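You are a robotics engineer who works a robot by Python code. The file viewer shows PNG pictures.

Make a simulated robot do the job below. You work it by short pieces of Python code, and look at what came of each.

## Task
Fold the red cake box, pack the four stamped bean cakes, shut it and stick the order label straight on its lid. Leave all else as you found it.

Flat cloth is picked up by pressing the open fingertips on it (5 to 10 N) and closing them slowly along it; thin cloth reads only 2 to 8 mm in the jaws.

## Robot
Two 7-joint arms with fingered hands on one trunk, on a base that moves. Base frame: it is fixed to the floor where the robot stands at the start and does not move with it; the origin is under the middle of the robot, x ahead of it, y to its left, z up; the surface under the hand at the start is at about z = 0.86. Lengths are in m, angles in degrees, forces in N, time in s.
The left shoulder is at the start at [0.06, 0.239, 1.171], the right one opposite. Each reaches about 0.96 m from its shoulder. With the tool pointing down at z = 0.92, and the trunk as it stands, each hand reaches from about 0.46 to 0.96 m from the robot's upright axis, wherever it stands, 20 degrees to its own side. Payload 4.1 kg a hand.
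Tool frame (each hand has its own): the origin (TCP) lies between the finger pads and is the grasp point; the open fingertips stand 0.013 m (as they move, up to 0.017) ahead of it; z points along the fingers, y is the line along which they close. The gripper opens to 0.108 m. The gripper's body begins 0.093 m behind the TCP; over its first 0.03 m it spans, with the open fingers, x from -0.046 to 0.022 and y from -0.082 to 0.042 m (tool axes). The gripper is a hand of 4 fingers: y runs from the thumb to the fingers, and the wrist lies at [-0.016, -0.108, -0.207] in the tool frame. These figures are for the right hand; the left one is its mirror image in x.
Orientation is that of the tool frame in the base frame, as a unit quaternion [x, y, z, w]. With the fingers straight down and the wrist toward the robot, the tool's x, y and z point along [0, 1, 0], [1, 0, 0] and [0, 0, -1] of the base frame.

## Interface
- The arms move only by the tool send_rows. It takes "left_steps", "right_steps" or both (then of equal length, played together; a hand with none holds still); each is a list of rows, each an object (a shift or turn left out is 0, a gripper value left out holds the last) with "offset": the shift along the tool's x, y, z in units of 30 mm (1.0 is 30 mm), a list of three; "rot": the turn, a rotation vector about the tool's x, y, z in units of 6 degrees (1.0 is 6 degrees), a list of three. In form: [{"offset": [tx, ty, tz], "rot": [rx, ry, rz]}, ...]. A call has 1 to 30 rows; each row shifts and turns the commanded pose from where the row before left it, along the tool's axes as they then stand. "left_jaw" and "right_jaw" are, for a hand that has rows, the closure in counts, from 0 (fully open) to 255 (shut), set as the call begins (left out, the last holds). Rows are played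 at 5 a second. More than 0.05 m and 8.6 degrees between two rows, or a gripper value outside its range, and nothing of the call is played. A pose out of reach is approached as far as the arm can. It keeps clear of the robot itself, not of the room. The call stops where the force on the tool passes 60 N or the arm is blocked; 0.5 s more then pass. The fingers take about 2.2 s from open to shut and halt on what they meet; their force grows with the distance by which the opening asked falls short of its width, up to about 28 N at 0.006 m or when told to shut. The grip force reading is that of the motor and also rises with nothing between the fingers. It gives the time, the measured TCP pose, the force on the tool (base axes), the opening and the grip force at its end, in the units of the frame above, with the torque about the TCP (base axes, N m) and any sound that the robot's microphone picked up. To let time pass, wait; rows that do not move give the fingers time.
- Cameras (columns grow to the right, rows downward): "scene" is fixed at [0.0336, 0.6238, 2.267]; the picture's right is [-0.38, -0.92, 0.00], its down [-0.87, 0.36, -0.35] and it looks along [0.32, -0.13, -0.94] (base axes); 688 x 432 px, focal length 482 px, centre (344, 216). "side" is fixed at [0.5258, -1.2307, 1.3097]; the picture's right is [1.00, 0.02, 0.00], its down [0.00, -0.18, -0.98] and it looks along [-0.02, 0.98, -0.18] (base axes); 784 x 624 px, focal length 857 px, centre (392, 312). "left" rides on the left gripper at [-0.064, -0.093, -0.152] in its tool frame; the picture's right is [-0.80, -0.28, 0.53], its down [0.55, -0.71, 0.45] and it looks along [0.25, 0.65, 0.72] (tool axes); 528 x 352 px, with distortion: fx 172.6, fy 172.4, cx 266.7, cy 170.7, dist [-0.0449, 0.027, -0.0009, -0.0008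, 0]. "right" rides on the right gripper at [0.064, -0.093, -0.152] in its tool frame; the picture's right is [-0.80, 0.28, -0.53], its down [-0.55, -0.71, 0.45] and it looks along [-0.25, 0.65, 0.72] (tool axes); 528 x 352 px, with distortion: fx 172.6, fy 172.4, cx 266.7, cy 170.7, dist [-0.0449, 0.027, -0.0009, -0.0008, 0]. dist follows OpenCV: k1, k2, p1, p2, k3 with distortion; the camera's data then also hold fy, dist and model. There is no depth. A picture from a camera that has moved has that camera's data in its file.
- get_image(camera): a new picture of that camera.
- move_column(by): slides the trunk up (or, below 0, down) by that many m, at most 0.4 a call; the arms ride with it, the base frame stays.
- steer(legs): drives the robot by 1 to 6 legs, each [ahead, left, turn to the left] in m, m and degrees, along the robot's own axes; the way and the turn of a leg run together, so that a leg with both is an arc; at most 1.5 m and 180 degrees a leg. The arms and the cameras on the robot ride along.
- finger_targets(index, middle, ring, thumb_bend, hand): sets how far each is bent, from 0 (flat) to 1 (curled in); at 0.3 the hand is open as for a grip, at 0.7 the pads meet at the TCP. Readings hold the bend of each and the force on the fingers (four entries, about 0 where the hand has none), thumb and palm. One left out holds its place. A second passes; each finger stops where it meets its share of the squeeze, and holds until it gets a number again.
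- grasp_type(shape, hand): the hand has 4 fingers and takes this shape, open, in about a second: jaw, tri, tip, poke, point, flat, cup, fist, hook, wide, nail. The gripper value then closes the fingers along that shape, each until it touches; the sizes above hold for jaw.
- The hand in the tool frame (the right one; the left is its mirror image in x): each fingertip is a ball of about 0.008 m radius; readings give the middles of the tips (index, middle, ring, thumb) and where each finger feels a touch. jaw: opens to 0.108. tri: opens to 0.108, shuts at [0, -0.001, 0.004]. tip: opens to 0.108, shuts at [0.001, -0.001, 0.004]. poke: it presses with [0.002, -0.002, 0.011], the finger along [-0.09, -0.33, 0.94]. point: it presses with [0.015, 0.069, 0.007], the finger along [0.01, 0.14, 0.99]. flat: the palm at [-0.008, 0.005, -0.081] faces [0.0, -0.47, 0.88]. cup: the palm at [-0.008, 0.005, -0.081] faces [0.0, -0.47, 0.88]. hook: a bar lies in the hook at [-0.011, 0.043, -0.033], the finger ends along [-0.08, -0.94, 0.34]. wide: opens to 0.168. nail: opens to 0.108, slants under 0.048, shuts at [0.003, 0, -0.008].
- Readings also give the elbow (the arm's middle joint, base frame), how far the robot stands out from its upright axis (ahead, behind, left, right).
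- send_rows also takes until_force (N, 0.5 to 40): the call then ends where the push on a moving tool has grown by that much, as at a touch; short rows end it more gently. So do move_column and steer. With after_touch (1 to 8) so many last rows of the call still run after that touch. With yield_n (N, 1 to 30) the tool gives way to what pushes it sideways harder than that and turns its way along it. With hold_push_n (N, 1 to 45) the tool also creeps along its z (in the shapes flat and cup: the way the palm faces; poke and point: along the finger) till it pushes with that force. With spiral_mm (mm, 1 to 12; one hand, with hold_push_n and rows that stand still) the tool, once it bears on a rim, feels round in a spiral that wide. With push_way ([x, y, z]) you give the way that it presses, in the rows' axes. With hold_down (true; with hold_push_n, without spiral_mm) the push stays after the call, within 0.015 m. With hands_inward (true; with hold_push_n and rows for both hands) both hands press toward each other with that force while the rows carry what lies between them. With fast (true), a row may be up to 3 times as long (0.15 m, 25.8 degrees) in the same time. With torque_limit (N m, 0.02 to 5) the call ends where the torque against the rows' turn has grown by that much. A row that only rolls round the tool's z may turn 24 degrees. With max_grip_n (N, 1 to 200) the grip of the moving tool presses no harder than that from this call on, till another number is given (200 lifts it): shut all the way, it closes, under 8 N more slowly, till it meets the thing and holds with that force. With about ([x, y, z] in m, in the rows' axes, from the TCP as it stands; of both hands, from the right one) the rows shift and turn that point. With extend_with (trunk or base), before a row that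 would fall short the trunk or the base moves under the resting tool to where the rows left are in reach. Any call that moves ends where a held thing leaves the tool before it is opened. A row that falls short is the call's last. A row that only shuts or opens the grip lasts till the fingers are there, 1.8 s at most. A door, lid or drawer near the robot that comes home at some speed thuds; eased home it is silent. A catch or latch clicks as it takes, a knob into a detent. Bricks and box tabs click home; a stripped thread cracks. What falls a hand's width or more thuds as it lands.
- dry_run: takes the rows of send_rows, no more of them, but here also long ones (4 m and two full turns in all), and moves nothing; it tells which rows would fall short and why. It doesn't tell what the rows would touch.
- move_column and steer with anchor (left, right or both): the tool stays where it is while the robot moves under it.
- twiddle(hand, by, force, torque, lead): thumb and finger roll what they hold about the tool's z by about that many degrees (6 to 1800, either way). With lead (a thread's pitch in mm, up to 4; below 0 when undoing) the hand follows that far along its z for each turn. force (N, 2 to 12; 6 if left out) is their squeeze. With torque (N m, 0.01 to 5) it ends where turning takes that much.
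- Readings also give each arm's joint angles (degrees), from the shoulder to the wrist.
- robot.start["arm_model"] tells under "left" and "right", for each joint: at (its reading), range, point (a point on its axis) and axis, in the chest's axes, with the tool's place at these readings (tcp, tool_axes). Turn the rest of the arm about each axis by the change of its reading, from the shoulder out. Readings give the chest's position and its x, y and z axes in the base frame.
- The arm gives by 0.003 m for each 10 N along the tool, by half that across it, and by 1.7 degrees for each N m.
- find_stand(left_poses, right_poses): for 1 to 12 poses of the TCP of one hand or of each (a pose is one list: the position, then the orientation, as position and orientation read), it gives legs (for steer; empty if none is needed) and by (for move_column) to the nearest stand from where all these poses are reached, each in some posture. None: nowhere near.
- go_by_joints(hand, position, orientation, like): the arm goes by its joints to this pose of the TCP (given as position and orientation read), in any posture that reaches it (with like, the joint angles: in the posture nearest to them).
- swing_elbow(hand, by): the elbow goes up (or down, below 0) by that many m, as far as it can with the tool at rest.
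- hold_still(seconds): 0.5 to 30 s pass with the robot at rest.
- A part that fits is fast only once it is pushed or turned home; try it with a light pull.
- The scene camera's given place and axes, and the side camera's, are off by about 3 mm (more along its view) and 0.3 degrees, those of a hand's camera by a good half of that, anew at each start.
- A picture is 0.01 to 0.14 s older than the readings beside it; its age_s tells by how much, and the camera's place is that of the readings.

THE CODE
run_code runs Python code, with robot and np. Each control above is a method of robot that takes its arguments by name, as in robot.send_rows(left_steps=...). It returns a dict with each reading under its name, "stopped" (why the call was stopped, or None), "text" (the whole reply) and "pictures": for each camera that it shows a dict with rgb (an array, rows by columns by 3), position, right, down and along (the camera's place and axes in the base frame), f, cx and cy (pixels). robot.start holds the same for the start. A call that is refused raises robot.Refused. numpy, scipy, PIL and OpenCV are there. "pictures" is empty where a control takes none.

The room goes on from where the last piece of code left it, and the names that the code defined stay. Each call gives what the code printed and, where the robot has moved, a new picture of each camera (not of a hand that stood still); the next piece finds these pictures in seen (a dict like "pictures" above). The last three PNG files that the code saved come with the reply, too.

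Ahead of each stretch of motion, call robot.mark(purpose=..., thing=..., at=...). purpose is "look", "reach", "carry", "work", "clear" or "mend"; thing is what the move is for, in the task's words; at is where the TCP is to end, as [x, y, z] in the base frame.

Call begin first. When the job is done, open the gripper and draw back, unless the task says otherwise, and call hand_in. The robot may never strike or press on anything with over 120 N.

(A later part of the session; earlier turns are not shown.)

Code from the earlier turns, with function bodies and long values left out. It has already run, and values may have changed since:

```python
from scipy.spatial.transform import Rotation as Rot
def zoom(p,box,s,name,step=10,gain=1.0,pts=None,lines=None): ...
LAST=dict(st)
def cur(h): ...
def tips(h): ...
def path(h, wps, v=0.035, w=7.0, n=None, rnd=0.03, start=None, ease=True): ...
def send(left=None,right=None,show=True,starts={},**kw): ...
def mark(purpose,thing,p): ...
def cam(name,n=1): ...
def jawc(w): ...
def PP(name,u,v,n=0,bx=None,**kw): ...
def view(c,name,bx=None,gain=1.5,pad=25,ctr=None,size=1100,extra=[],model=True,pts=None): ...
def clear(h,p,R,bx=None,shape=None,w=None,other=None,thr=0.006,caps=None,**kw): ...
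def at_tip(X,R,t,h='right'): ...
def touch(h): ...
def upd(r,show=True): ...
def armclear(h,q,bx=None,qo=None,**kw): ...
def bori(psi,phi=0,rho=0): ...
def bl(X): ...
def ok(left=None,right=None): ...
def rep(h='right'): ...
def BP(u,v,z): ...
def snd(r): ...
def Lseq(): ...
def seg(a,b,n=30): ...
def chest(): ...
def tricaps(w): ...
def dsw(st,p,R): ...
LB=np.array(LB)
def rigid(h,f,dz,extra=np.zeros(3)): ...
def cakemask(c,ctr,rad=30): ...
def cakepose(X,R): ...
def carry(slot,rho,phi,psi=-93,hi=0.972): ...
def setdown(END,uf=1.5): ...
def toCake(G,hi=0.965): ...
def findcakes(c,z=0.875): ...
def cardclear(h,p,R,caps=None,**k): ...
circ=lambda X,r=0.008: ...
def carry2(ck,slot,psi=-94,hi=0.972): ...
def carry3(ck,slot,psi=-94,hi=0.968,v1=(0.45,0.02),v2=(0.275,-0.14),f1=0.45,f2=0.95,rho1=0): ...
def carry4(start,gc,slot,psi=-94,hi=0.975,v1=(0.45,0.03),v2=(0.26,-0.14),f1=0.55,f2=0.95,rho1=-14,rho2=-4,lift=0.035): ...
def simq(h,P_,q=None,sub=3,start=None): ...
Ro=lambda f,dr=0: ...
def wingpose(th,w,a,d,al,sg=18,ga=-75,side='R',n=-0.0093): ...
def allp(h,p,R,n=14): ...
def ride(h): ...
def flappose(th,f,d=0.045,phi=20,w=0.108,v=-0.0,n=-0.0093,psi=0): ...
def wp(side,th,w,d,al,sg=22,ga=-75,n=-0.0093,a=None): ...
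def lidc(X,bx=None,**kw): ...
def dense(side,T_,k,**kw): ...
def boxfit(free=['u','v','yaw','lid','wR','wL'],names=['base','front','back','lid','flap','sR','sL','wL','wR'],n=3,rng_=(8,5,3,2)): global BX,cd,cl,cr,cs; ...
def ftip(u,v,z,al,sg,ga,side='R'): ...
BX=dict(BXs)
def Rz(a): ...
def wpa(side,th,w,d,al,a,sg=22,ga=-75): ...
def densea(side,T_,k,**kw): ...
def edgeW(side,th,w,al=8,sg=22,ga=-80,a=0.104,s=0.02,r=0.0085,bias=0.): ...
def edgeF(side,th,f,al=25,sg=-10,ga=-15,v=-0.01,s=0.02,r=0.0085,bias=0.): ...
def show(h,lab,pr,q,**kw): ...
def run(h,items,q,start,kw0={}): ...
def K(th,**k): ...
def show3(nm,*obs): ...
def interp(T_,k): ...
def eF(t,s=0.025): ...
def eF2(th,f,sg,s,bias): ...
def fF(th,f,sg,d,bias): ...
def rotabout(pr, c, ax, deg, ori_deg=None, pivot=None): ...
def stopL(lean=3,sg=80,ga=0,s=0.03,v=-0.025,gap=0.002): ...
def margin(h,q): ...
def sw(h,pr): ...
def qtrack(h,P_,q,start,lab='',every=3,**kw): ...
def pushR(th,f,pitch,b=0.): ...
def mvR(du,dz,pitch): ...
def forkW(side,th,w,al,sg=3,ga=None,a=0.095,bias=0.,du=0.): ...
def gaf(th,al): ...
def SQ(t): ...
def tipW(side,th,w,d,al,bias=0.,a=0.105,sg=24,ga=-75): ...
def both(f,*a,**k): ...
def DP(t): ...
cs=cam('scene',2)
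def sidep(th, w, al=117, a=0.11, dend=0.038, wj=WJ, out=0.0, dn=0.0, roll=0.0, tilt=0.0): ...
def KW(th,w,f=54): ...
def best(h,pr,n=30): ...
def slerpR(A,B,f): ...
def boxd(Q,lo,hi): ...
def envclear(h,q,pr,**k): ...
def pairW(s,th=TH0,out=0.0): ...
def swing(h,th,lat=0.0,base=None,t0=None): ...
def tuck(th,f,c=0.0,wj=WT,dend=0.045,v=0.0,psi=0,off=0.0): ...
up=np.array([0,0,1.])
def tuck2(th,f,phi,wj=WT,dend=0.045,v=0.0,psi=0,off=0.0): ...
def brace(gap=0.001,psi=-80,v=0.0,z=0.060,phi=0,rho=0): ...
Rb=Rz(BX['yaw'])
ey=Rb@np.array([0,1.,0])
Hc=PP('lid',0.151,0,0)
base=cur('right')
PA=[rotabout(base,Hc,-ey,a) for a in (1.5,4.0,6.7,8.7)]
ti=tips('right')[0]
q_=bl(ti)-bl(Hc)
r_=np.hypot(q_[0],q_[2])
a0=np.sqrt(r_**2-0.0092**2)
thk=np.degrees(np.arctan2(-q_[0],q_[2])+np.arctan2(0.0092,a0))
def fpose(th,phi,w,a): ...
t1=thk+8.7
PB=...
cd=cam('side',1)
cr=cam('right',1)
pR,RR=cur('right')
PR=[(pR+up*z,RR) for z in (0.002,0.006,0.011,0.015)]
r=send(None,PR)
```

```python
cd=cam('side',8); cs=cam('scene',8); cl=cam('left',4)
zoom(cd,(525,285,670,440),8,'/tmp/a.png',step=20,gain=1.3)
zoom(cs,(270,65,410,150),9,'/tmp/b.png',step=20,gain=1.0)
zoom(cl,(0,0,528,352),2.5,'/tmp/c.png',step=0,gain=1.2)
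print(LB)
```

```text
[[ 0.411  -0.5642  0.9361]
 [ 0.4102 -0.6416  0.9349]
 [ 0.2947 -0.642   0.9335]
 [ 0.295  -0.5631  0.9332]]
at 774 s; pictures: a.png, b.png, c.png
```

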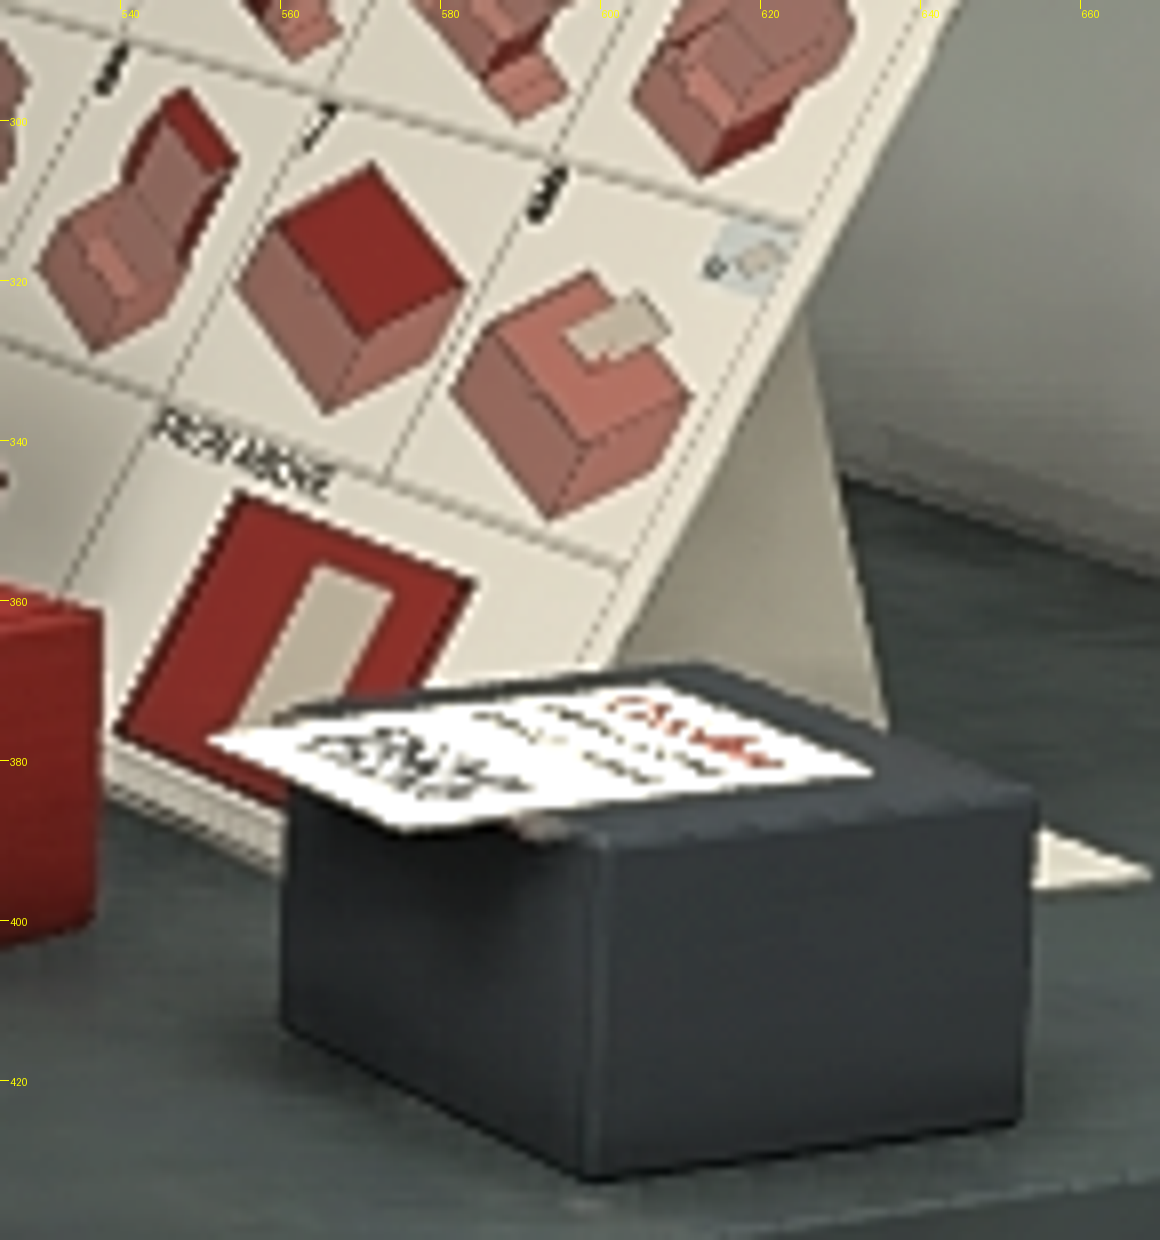

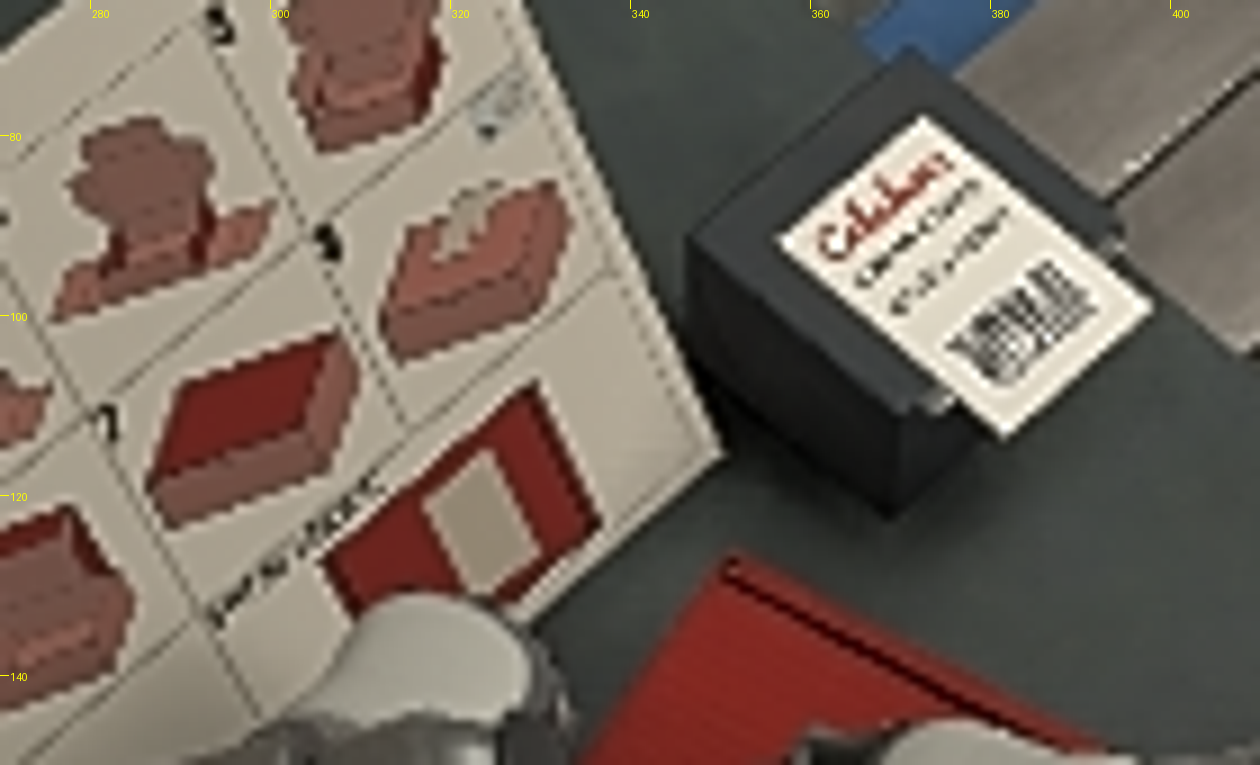

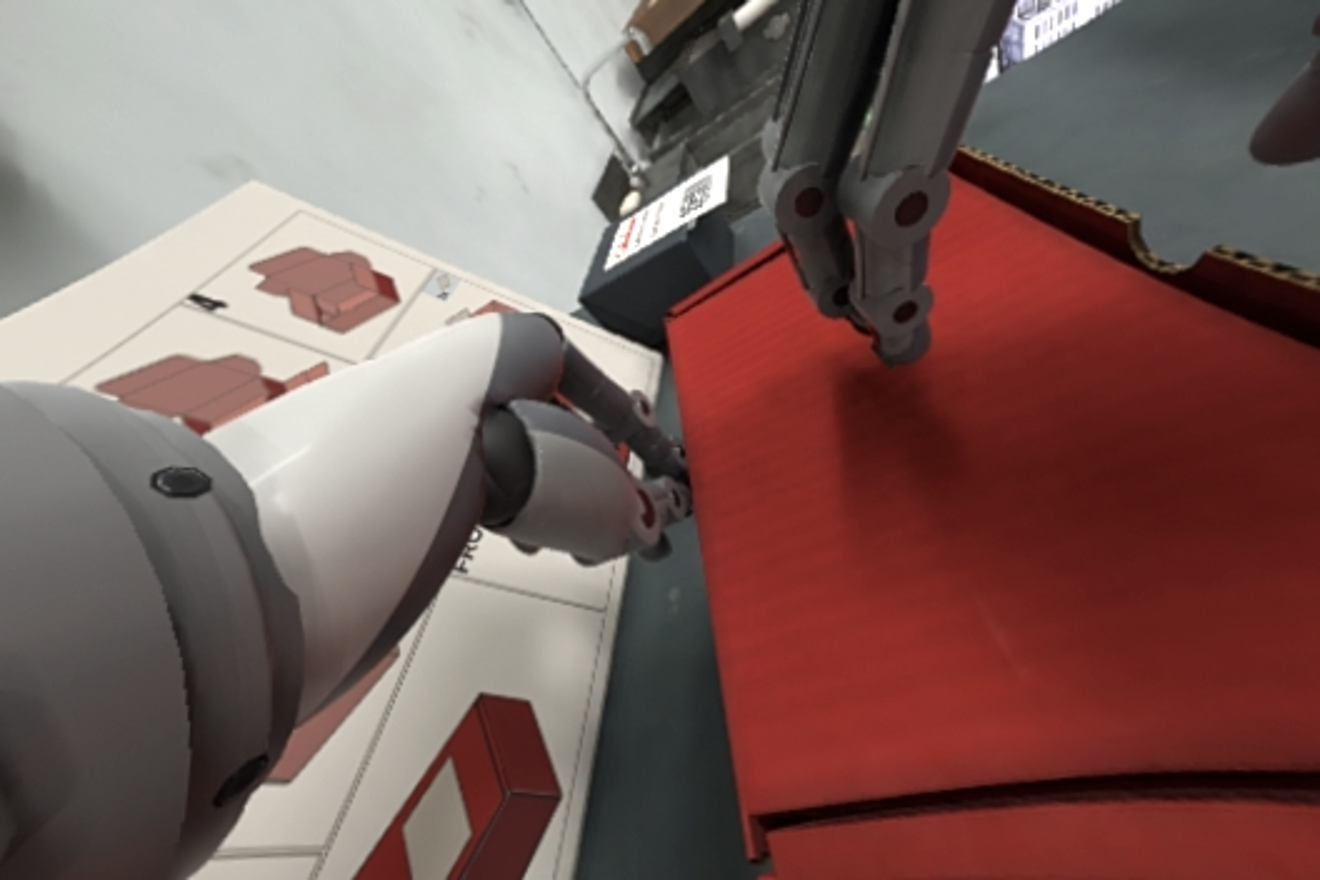

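```python
def palmup(hd,p):
    h_=np.radians(hd); P_=np.radians(p); f=np.array([np.cos(h_),np.sin(h_),0])
    z=np.cos(P_)*f-np.sin(P_)*up; y=-np.cos(P_)*up-np.sin(P_)*f
    return np.c_[np.cross(y,z),y,z]
G=(np.array([0.2948+0.012-0.004,-0.6026,0.9335]),palmup(0,0))
PLc=(BP(-0.045,-0.019,0.0745+0.038),palmup(BX['yaw'],20))
pR,RR=cur('right')
rv=Rot.from_matrix(G[1]@RR.T).as_rotvec(degrees=True); print(rv,np.linalg.norm(rv))
pre=(G[0]+np.array([-0.045,0,0.005]),G[1])
for sgn in (0,1):
    ax=rv/np.linalg.norm(rv); an=np.linalg.norm(rv) if sgn==0 else np.linalg.norm(rv)-360
    Rf=lambda f: Rot.from_rotvec(ax*an*f,degrees=True).as_matrix()@RR
    W_=[(pR+up*0.045,Rf(0.08)),(np.array([0.19,-0.48,1.03]),Rf(0.4)),(np.array([0.225,-0.58,1.0]),Rf(0.75)),pre,G,(G[0]+up*0.05,G[1]),PLc]
    q=np.array(LAST['right_joint angles']); prev=cur('right')
    for s in W_:
        o=simq('right',path('right',[s],start=prev,ease=False),q=q,start=prev); q,e,pts=o[-1]; prev=s
        print(sgn,q.round(0).astype(int),'e%.3f'%e,'sw%.3f'%sw('right',s),'elb',pts[3].round(2),envclear('right',q,s,caps=tricaps(0.03)),clear('right',*s,caps=tricaps(0.03),thr=0.015))
```

```text
[-128.5197  -16.4     111.3902] 170.86266934643777
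0 [ 49  33 -69 124  13 -97  70] e0.000 sw0.420 elb [ 0.05 -0.74  1.11] disp arm 245 hand 195, table arm 188 hand 125 | other i1-cam 66
0 [ 64  47 -83 131  24 -95  30] e0.000 sw0.398 elb [ 0.08 -0.8   1.22] disp arm 313 hand 138, table arm 264 hand 146 | other m1-palm 111
0 [  70   57 -109  131   10  -84  -14] e0.000 sw0.374 elb [ 0.07 -0.85  1.28] disp arm 278 hand 69, table arm 191 hand 100 | other r1-i1 179
0 [  72   54 -127  118   -5  -75  -40] e0.000 sw0.409 elb [ 0.08 -0.83  1.28] disp arm 220 hand 25, table arm 105 hand 21 | other r2-i1 215
0 [  73   53 -126  111   -3  -67  -41] e0.000 sw0.449 elb [ 0.08 -0.83  1.28] disp arm 178 hand -8, table arm 99 hand 16 | other r2-i1 200
0 [  79   57 -126  117    0  -68  -44] e0.000 sw0.427 elb [ 0.08 -0.84  1.32] disp arm 206 hand 3, table arm 147 hand 66 | other r1-i1 194
0 [  88   36 -119  126   30  -69  -52] e0.000 sw0.417 elb [ 0.12 -0.69  1.33] disp arm 311 hand 169, table arm 211 hand 72 i1-front 10, i2-front 6, i3-front 11, m1-front 8, m2-front -1, m3-front 7, r1-front 14, r2-front 15, i2-lid 3, i3-lid 4, m2-lid -2, m3-lid -1, i2-flap 3, i3-flap 4, m2-flap -2, m3-flap -1, | other t3-palm 105
1 [ 39  31 -62 125   5 -95  88] e0.000 sw0.400 elb [ 0.   -0.76  1.06] disp arm 263 hand 177, table arm 142 hand 124 | other m1-palm 89
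1 [ 13  29 -38 133  -6 -85 122] e0.000 sw0.335 elb [-0.14 -0.81  0.98] disp arm 311 hand 117, table arm 99 hand 147 | other i3-palm 147
1 [ -3   7 -16 127 -14 -70 158] e0.000 sw0.348 elb [-0.26 -0.7   0.93] disp arm 276 hand 67, table arm 44 hand 88 | other t3-palm 211
1 [  3 -23   7 114 -18 -59 172] e0.008 sw0.409 elb [-0.26 -0.51  0.96] disp arm 221 hand 25, table arm 63 hand 21 | other r2-i1 215
1 [ 11 -23  14 106 -19 -57 172] e0.004 sw0.449 elb [-0.22 -0.5   0.97] disp arm 178 hand -8, table arm 46 hand 16 | other r2-i1 200
1 [ 14 -23  13 112 -21 -65 172] e0.003 sw0.427 elb [-0.2  -0.5   0.97] disp arm 206 hand 3, table arm 46 hand 66 | other r1-i1 194
1 [  6 -23 -16 118 -22 -93 172] e0.062 sw0.417 elb [-0.25 -0.5   0.97] disp arm 286 hand 169, table arm 61 hand 72 i1-front 10, i2-front 6, i3-front 11, m1-front 8, m2-front -1, m3-front 7, r1-front 14, r2-front 15, i2-lid 3, i3-lid 4, m2-lid -2, m3-lid -1, i2-flap 3, i3-flap 4, m2-flap -2, m3-flap -1, | other t3-palm 105
at 774 s; pictures: none, as the robot has not moved
```

```python
BX.update(lid=93.8,flap=85,wL=88,wR=88)
G=(np.array([0.2948+0.012-0.004,-0.6026,0.9335]),palmup(0,3))
pre=(G[0]+np.array([-0.04,0,0.004]),G[1])
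rv=Rot.from_matrix(G[1]@RR.T).as_rotvec(degrees=True)
Rf=lambda f: Rot.from_rotvec(rv*f,degrees=True).as_matrix()@RR
W_=[(pR+up*0.04-ey*0.012,Rf(0.1)),(np.array([0.195,-0.48,1.005]),Rf(0.42)),(np.array([0.225,-0.575,0.975]),Rf(0.76)),pre]
PR=path('right',W_,v=0.03,w=8.2,rnd=0.09); qR=simq('right',PR); print(len(PR))
for i,x in enumerate(PR):
    c_=tricaps(max(0.028,0.108-0.0098*i)); print(i,qR[i][0].round(0).astype(int),x[0].round(3),clear('right',*x,caps=c_,thr=0.03),envclear('right',qR[i][0],x,caps=c_))
print(ok(None,PR))
```

```text
22
0 [ 43  33 -69 121   7 -92  77] [ 0.17  -0.381  0.962] i3-lid 22, m3-lid 23, | other m1-palm 60 disp arm 255 hand 172, table arm 163 hand 84
1 [ 47  34 -70 123  11 -94  71] [ 0.171 -0.387  0.98 ] | other m2-palm 61 disp arm 252 hand 180, table arm 184 hand 104
2 [ 50  35 -71 124  15 -94  65] [ 0.173 -0.396  0.991] | other m2-palm 65 disp arm 254 hand 180, table arm 204 hand 119
3 [ 53  37 -73 125  17 -94  59] [ 0.177 -0.409  0.995] | other m1-palm 70 disp arm 260 hand 172, table arm 222 hand 121
4 [ 55  39 -75 126  19 -93  53] [ 0.18  -0.422  0.997] | other m1-palm 74 disp arm 269 hand 163, table arm 239 hand 120
5 [ 57  41 -77 126  20 -93  47] [ 0.184 -0.436  0.999] | other m1-palm 80 disp arm 278 hand 153, table arm 242 hand 120
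6 [ 59  43 -80 127  21 -92  41] [ 0.187 -0.449  1.   ] | other m1-palm 86 disp arm 287 hand 143, table arm 242 hand 119
7 [ 60  44 -82 128  22 -91  35] [ 0.191 -0.462  1.001] | other m1-palm 93 disp arm 297 hand 133, table arm 241 hand 118
8 [ 62  46 -85 128  22 -90  29] [ 0.194 -0.476  1.001] | other m1-palm 101 disp arm 307 hand 123, table arm 238 hand 117
9 [ 64  47 -88 129  22 -89  23] [ 0.198 -0.489  0.999] | other m1-palm 109 disp arm 306 hand 112, table arm 233 hand 114
10 [ 65  49 -91 129  21 -88  17] [ 0.202 -0.502  0.997] | other m1-palm 118 disp arm 300 hand 102, table arm 226 hand 110
11 [ 66  50 -95 129  20 -87  12] [ 0.206 -0.516  0.994] | other r1-palm 128 disp arm 294 hand 92, table arm 218 hand 106
12 [ 67  51 -98 129  18 -86   6] [ 0.21  -0.529  0.99 ] i2-eFR 29, i2-sR 26, i3-sR 27, i1-tR 30, i2-tR 26, i3-tR 27, i1-iR 30, i2-iR 27, i3-iR 29, | other r1-palm 137 disp arm 287 hand 81, table arm 209 hand 100
13 [  68   52 -102  129   16  -84    0] [ 0.215 -0.542  0.985] i1-front 21, i2-front 22, i1-lid 26, i2-lid 27, m1-lid 28, m2-lid 29, i1-flap 28, i2-flap 29, i1-eFR 23, i2-eFR 24, m1-eFR 30, i1-wR 26, i2-wR 27, m1-wR 28, m2-wR 29, i1-sR 20, i2-sR 21, i3-sR 29, m1-sR 28, m2-sR 27, i1-tR 20, i2-tR 21, i3-tR 29, m1-tR 26, m2-tR 27, i1-iR 22, i2-iR 23, m1-iR 26, m2-iR 27, | other r1-palm 148 disp arm 279 hand 72, table arm 199 hand 94
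14 [  69   53 -105  129   14  -83   -6] [ 0.219 -0.555  0.981] i1-front 21, i2-front 23, m1-front 23, m2-front 24, i1-lid 30, m1-lid 22, m2-lid 23, m1-flap 26, m2-flap 27, i1-eFR 23, i2-eFR 24, m1-eFR 19, m2-eFR 20, m1-wR 22, m2-wR 23, i1-sR 19, i2-sR 21, m1-sR 16, m2-sR 17, i1-tR 20, i2-tR 21, m1-tR 16, m2-tR 17, i1-iR 24, i2-iR 26, m1-iR 18, m2-iR 19, | other r1-i1 157 disp arm 272 hand 65, table arm 189 hand 87
15 [  69   54 -109  128   11  -81  -12] [ 0.224 -0.566  0.976] i1-front 28, m1-front 17, m2-front 23, m1-lid 23, m2-lid 25, m1-flap 27, i1-eFR 29, m1-eFR 18, m2-eFR 19, m1-wR 23, m2-wR 25, i1-sR 26, i2-sR 30, m1-sR 14, m2-sR 15, i1-tR 27, m1-tR 14, m2-tR 15, m1-iR 19, m2-iR 21, | other r1-i1 165 disp arm 264 hand 58, table arm 178 hand 79
16 [  70   55 -112  127    9  -80  -18] [ 0.23  -0.575  0.97 ] m1-front 20, palm-front 28, r1-front 27, m1-lid 29, m1-eFR 21, m2-eFR 28, r1-eFR 29, m1-sR 17, m2-sR 24, palm-sR 28, r1-sR 26, m1-tR 18, m2-tR 24, palm-tR 30, r1-tR 26, m1-iR 23, palm-iR 30, r1-iR 28, | other r1-i1 173 disp arm 256 hand 51, table arm 167 hand 70
17 [  71   55 -116  125    6  -78  -23] [ 0.237 -0.583  0.963] m1-front 29, palm-front 19, r1-front 21, palm-lid 28, m1-eFR 30, palm-eFR 20, r1-eFR 22, m1-sR 26, palm-sR 17, r1-sR 19, m1-tR 27, palm-tR 20, r1-tR 20, palm-iR 22, r1-iR 24, | other r1-i1 181 disp arm 247 hand 45, table arm 155 hand 59
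18 [  72   55 -119  123    4  -76  -28] [ 0.244 -0.589  0.956] palm-front 19, r1-front 24, palm-lid 30, palm-eFR 19, r1-eFR 24, palm-sR 16, r1-sR 21, palm-tR 18, r1-tR 22, palm-iR 23, r1-iR 28, | other r1-i1 189 disp arm 238 hand 38, table arm 143 hand 48
19 [  73   55 -123  121    2  -74  -34] [ 0.252 -0.594  0.949] palm-front 29, palm-eFR 29, palm-sR 26, palm-tR 28, | other r1-i1 198 disp arm 229 hand 31, table arm 131 hand 37
20 [  74   55 -126  119   -1  -72  -39] [ 0.259 -0.6    0.941] m1-table 27, | other r1-i1 208 disp arm 219 hand 25, table arm 120 hand 27
21 [  74   55 -128  118   -2  -71  -41] [ 0.263 -0.603  0.938] m1-table 22, | other r2-i1 213 disp arm 215 hand 21, table arm 115 hand 22
True
at 774 s; pictures: scene, side
```

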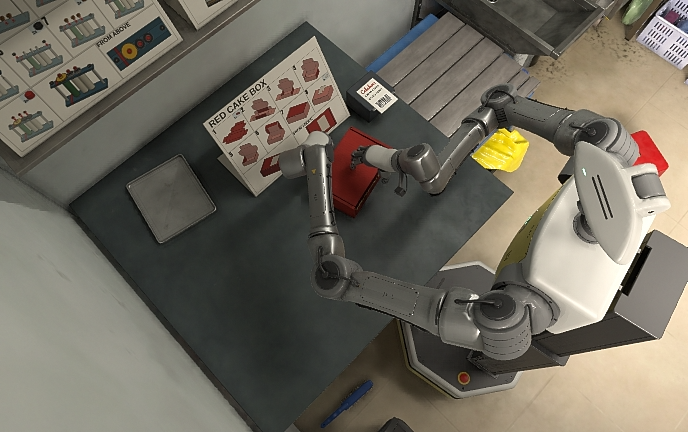

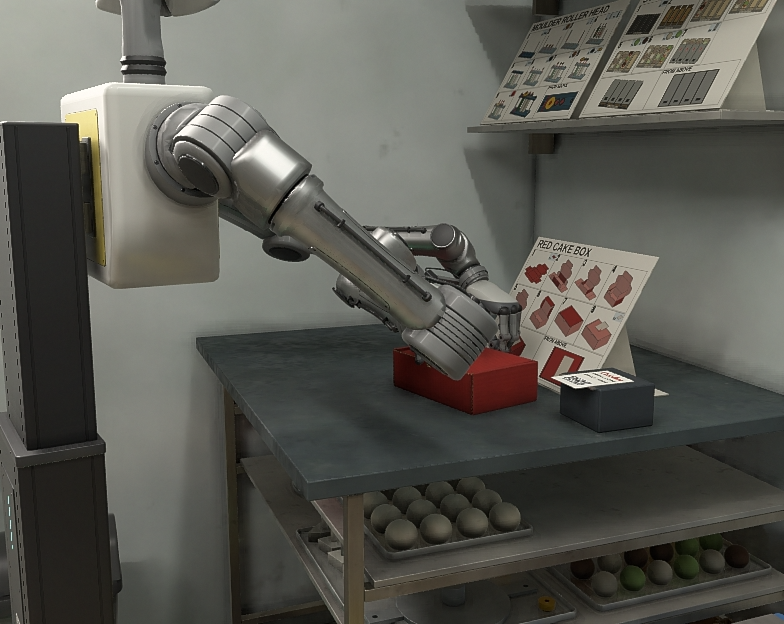

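```python
mark('reach','the order label',G[0])
r=upd(robot.grasp_type(shape='tri',hand='right'))
pR,RR=cur('right')
W_=[(pR+up*0.04-ey*0.012,Rf(0.1)),(np.array([0.195,-0.48,1.012]),Rf(0.42)),(np.array([0.225,-0.58,0.99]),Rf(0.76)),pre]
PR=path('right',W_,v=0.03,w=8.2,rnd=0.09)
if ok(None,PR):
    r=send(None,PR,right_jaw=jawc(0.028)); print(LAST['right_fingertips'],(cur('right')[0]-pre[0]).round(4)); print(tips('right').round(4))
    cr=cam('right',3); cd=cam('side',3); cs=cam('scene',3)
    LL=[np.vstack([LB,LB[:1]])]
    view(cr,'/tmp/a.png',ctr=np.vstack([LB,tips('right')]),model=False,extra=LL,gain=1.0,pts=list(tips('right'))); view(cd,'/tmp/b.png',ctr=np.vstack([LB,tips('right')]),model=False,extra=LL,gain=1.2,pts=list(tips('right')))
```

```text
t 774.6 stopped: None
l p [ 0.319  -0.3337  0.9215] ang [-67.2   8.   -0.2] F [0.9 0.2 0.5] w 0.0001 ff [0.1, 0.1, 0.0, 0.1, 0.0, 0.0] q [ 58  24 -55  71  85 -52 -36] elb [-0.03 -0.06  1.15]
r p [ 0.1688 -0.3782  0.952 ] ang [14.3  8.2  0.3] F [ 0.4  0.7 -0.1] w 0.1056 ff [0.0, 0.0, 0.1, 0.1, 0.1, 0.0] q [ 41  32 -69 121   4 -90  80] elb [ 0.01 -0.76  1.07]
t 779.7 stopped: None
  > right joints allow a turn about the tool's z of: [230.0, -90.0]
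l p [ 0.3191 -0.3342  0.9214] ang [-67.2   7.9  -0.2] F [ 0.3 -0.4  0.1] w 0.0001 ff [0.0, 0.1, 0.0, 0.0, 0.1, 0.1] q [ 58  24 -55  71  85 -52 -36] elb [-0.03 -0.06  1.15]
r p [ 0.2632 -0.6018  0.937 ] ang [-180.3  -86.9    0. ] F [0.4 0.7 0.8] w 0.0266 ff [0.0, 0.1, 0.1, 0.0, 0.0, 0.0] q [  72   55 -125  118   -2  -72  -43] elb [ 0.07 -0.84  1.28]
[[0.0084, 0.0212, 0.0038], [-0.0106, 0.0225, 0.0035], [-0.0278, -0.0077, -0.0595], [-0.0012, -0.0216, 0.003]] [ 0.0004  0.0008 -0.0005]
[[ 0.2658 -0.6102  0.9156]
 [ 0.2655 -0.5912  0.9143]
 [ 0.2043 -0.5737  0.9479]
 [ 0.2674 -0.6006  0.9584]]
/tmp/a.png box (171, 163, 348, 270) scale 6.0
/tmp/b.png box (481, 344, 659, 421) scale 6.0
at 780 s; pictures: scene, right, side, a.png, b.png
```

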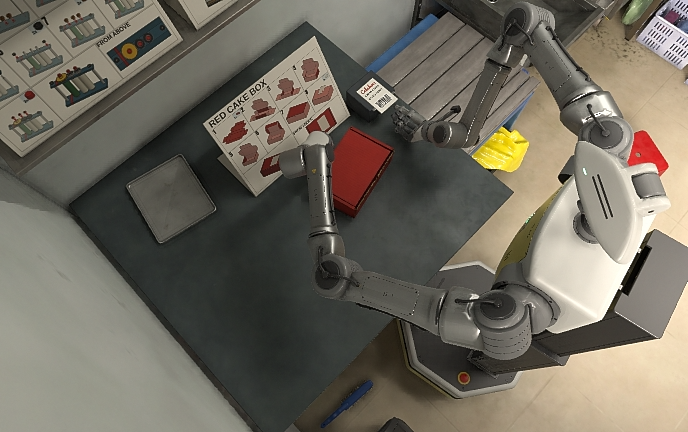

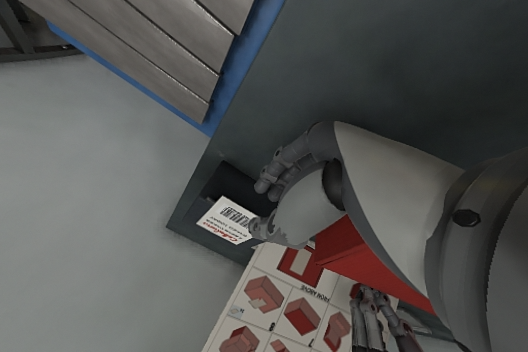

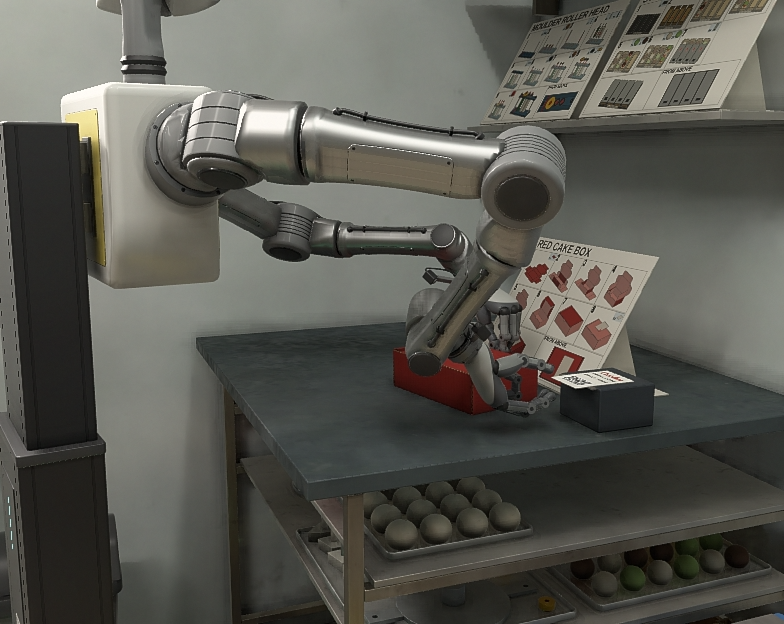

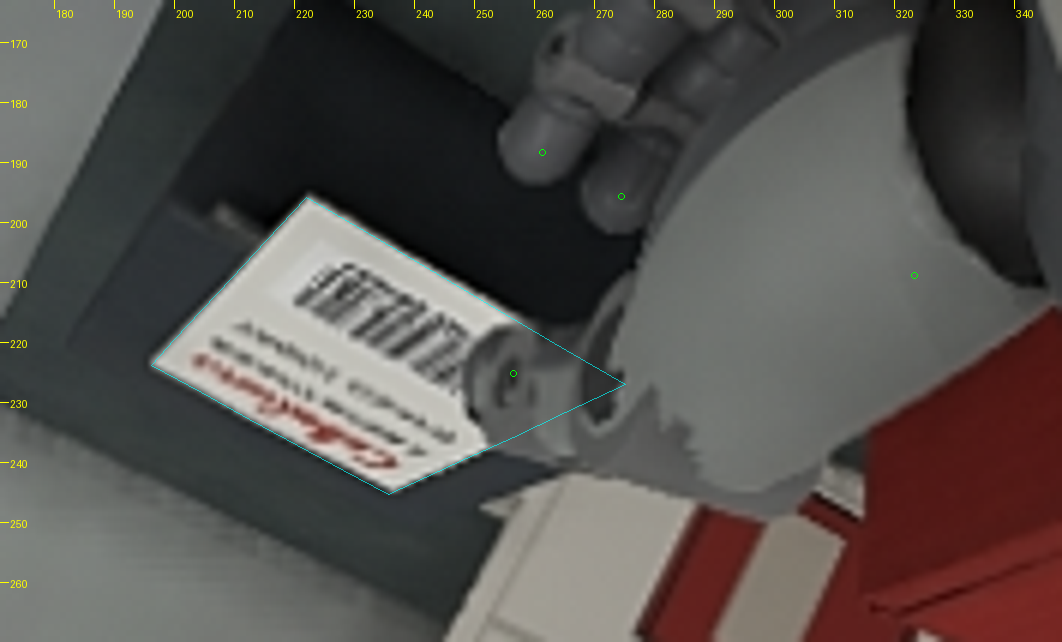

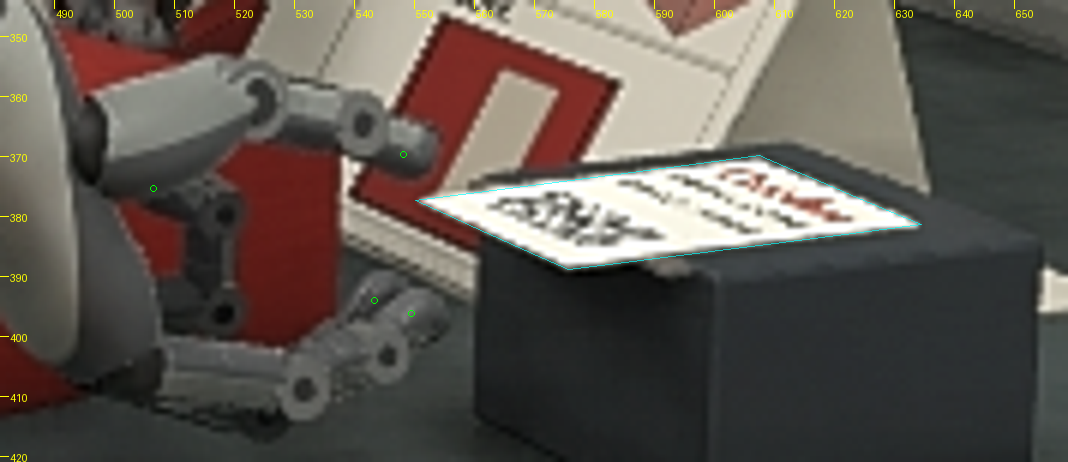

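```python
G=(np.array([0.3028,-0.6026,0.9328]),palmup(0,3))
PR=path('right',[G],n=4)
if ok(None,PR):
    r=send(None,PR); print((cur('right')[0]-G[0]).round(4))
    if r['stopped'] is None:
        r=upd(robot.send_rows(right_steps=[{}]*2,right_jaw=255,max_grip_n=10)); print(LAST['right_fingertips'],LAST['right_gripper_force']); print(tips('right').round(4),touch('right'))
    cr=cam('right',2); cd=cam('side',2)
    view(cr,'/tmp/a.png',ctr=np.vstack([LB,tips('right')]),model=False,extra=LL,gain=1.0); view(cd,'/tmp/b.png',ctr=np.vstack([LB,tips('right')]),model=False,extra=LL,gain=1.2)
```

```text
t 781.1 stopped: None
  > right joints allow a turn about the tool's z of: [220.0, -100.0]
l p [ 0.319  -0.3335  0.9212] ang [-67.2   7.9  -0.2] F [ 0.1  0.9 -0.3] w 0.0001 ff [0.0, 0.0, 0.0, 0.0, 0.1, 0.0] q [ 58  24 -55  71  85 -52 -36] elb [-0.03 -0.06  1.15]
r p [ 0.3027 -0.6032  0.9342] ang [180.3 -87.   -0. ] F [-1.2  0.5 -0.2] w 0.0266 ff [0.0, 0.0, 0.0, 0.1, 0.0, 0.0] q [  73   55 -124  112    0  -65  -44] elb [ 0.07 -0.83  1.29]
[-0.0001 -0.0006  0.0014]
t 782.8 stopped: None
  > right joints allow a turn about the tool's z of: [220.0, -100.0]
l p [ 0.319  -0.3335  0.9212] ang [-67.2   7.9  -0.2] F [-0.9 -0.5 -0.2] w 0.0001 ff [0.1, 0.0, 0.1, 0.0, 0.0, 0.0] q [ 58  24 -55  71  85 -52 -36] elb [-0.03 -0.06  1.15]
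r p [ 0.303  -0.6033  0.9347] ang [180.3 -87.   -0. ] F [ 0.3 -0.8  2.2] w 0.0002 ff [3.1, 2.2, 0.1, 0.0, 7.9, 0.0] q [  73   55 -124  112    0  -65  -44] elb [ 0.07 -0.83  1.29]
[[0.0095, 0.0047, 0.0035], [-0.0105, 0.0063, 0.0029], [-0.027, -0.0066, -0.0628], [0.0012, -0.0067, 0.0022]] 10.0
[[ 0.3063 -0.6128  0.9298]
 [ 0.3055 -0.5928  0.9283]
 [ 0.2405 -0.5766  0.9446]
 [ 0.3055 -0.6045  0.9413]] [array([ 0.3077, -0.6123,  0.9361]), array([ 0.3047, -0.594 ,  0.935 ]), None, array([ 0.3063, -0.6045,  0.9358])]
/tmp/a.png box (176, 156, 350, 267) scale 6.5
/tmp/b.png box (501, 344, 659, 413) scale 7.0
at 783 s; pictures: scene, right, side, a.png, b.png
```

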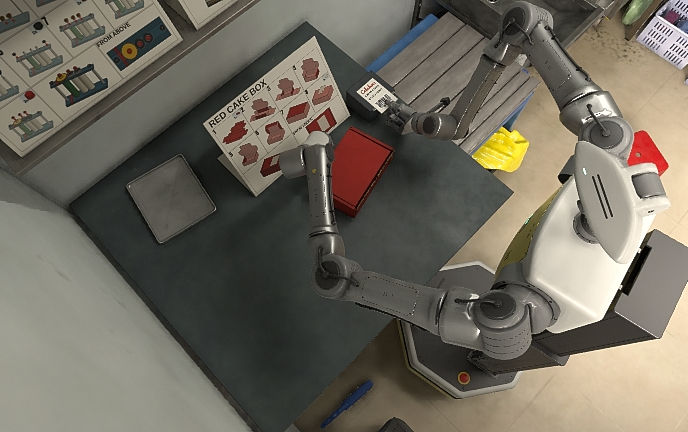

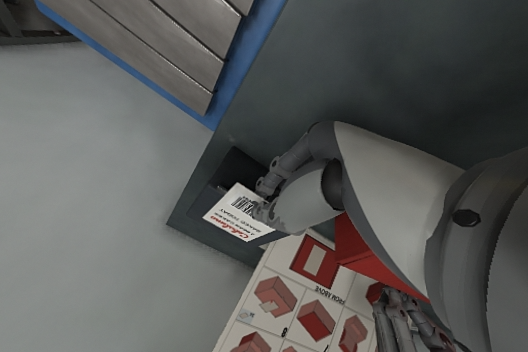

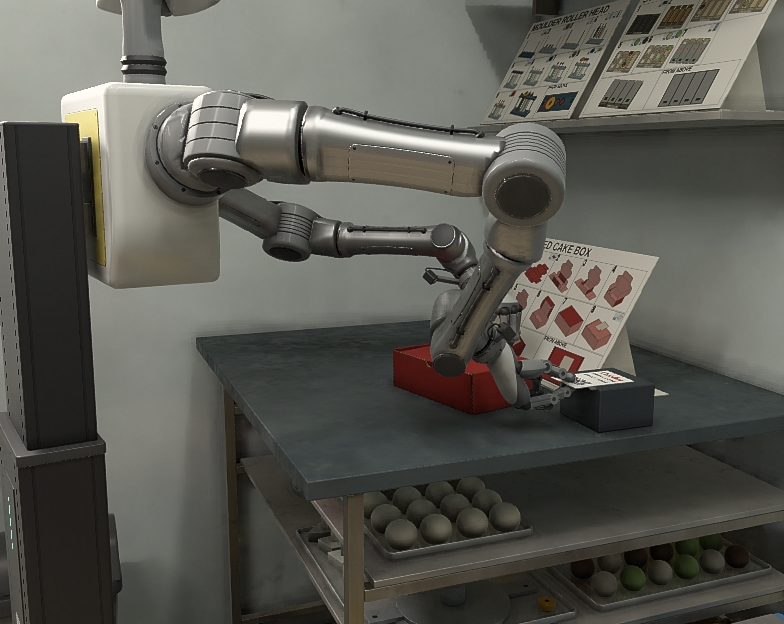

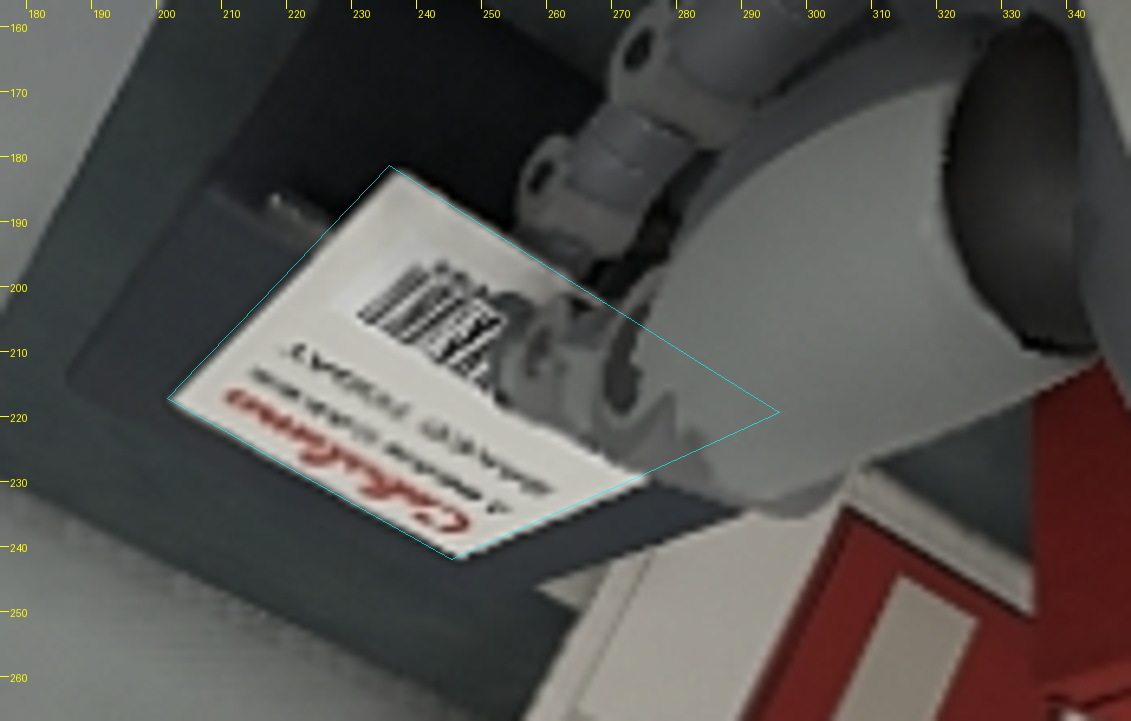

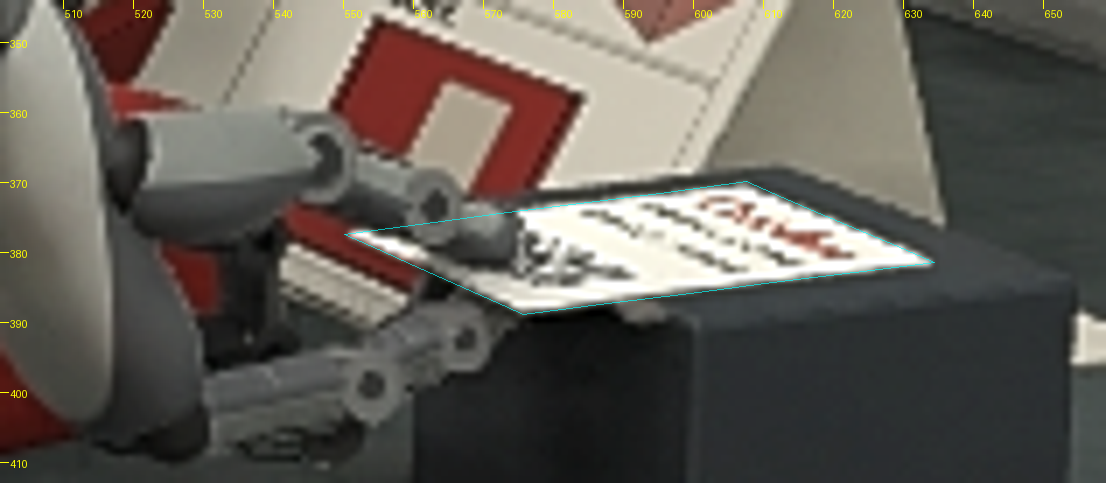

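```python
pR,RR=cur('right'); LBtool=(LB-pR)@RR; print(LBtool.round(4))
PR=[(pR+np.array([-dx,0,dz]),RR) for dx,dz in [(0.001,0.002),(0.003,0.005),(0.005,0.009),(0.008,0.014),(0.012,0.019),(0.016,0.024),(0.02,0.029)]]
mark('carry','the order label',PLc[0]); r=send(None,PR,until_force=9); snd(r); print(LAST['right_fingertips'],touch('right'))
cr=cam('right',2); cd=cam('side',2); cs=cam('scene',2); p_,R_=cur('right'); L2=p_+LBtool@R_.T; LL2=[np.vstack([L2,L2[:1]])]
view(cr,'/tmp/a.png',ctr=np.vstack([L2,LB]),model=False,extra=LL2,gain=1.0); view(cd,'/tmp/b.png',ctr=np.vstack([L2,LB]),model=False,extra=LL2,gain=1.2); view(cs,'/tmp/c.png',ctr=np.vstack([L2,LB]),model=False,extra=LL2,gain=1.0,size=700)
```

```text
[[-0.0386 -0.0071  0.1079]
 [ 0.0388 -0.0059  0.1068]
 [ 0.0387  0.0016 -0.0084]
 [-0.0402  0.0019 -0.0077]]
t 784.9 stopped: None
  > right joints allow a turn about the tool's z of: [240.0, -90.0]
l p [ 0.319  -0.3334  0.9212] ang [-67.2   7.9  -0.2] F [ 0.5 -0.1 -0.2] w 0.0001 ff [0.1, 0.0, 0.0, 0.0, 0.0, 0.0] q [ 58  24 -55  71  85 -52 -36] elb [-0.03 -0.06  1.15]
r p [ 0.2833 -0.6041  0.9627] ang [180.2 -87.1  -0. ] F [-0.5 -0.1  0.4] w 0.0002 ff [4.6, 3.5, 0.0, 0.0, 7.8, 0.0] q [  76   57 -125  118    0  -68  -44] elb [ 0.07 -0.84  1.31]
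[] None None
[[0.0095, 0.0047, 0.0035], [-0.0091, 0.0049, 0.0035], [-0.0272, -0.0039, -0.0705], [0.0012, -0.0067, 0.0022]] [array([ 0.2868, -0.6128,  0.9621]), array([ 0.2861, -0.5954,  0.9629]), None, array([ 0.2867, -0.6049,  0.9635])]
/tmp/a.png box (176, 147, 320, 267) scale 7.5
/tmp/b.png box (516, 330, 659, 413) scale 7.5
/tmp/c.png box (331, 50, 428, 138) scale 7.0
at 785 s; pictures: scene, right, side, a.png, b.png, c.png
```

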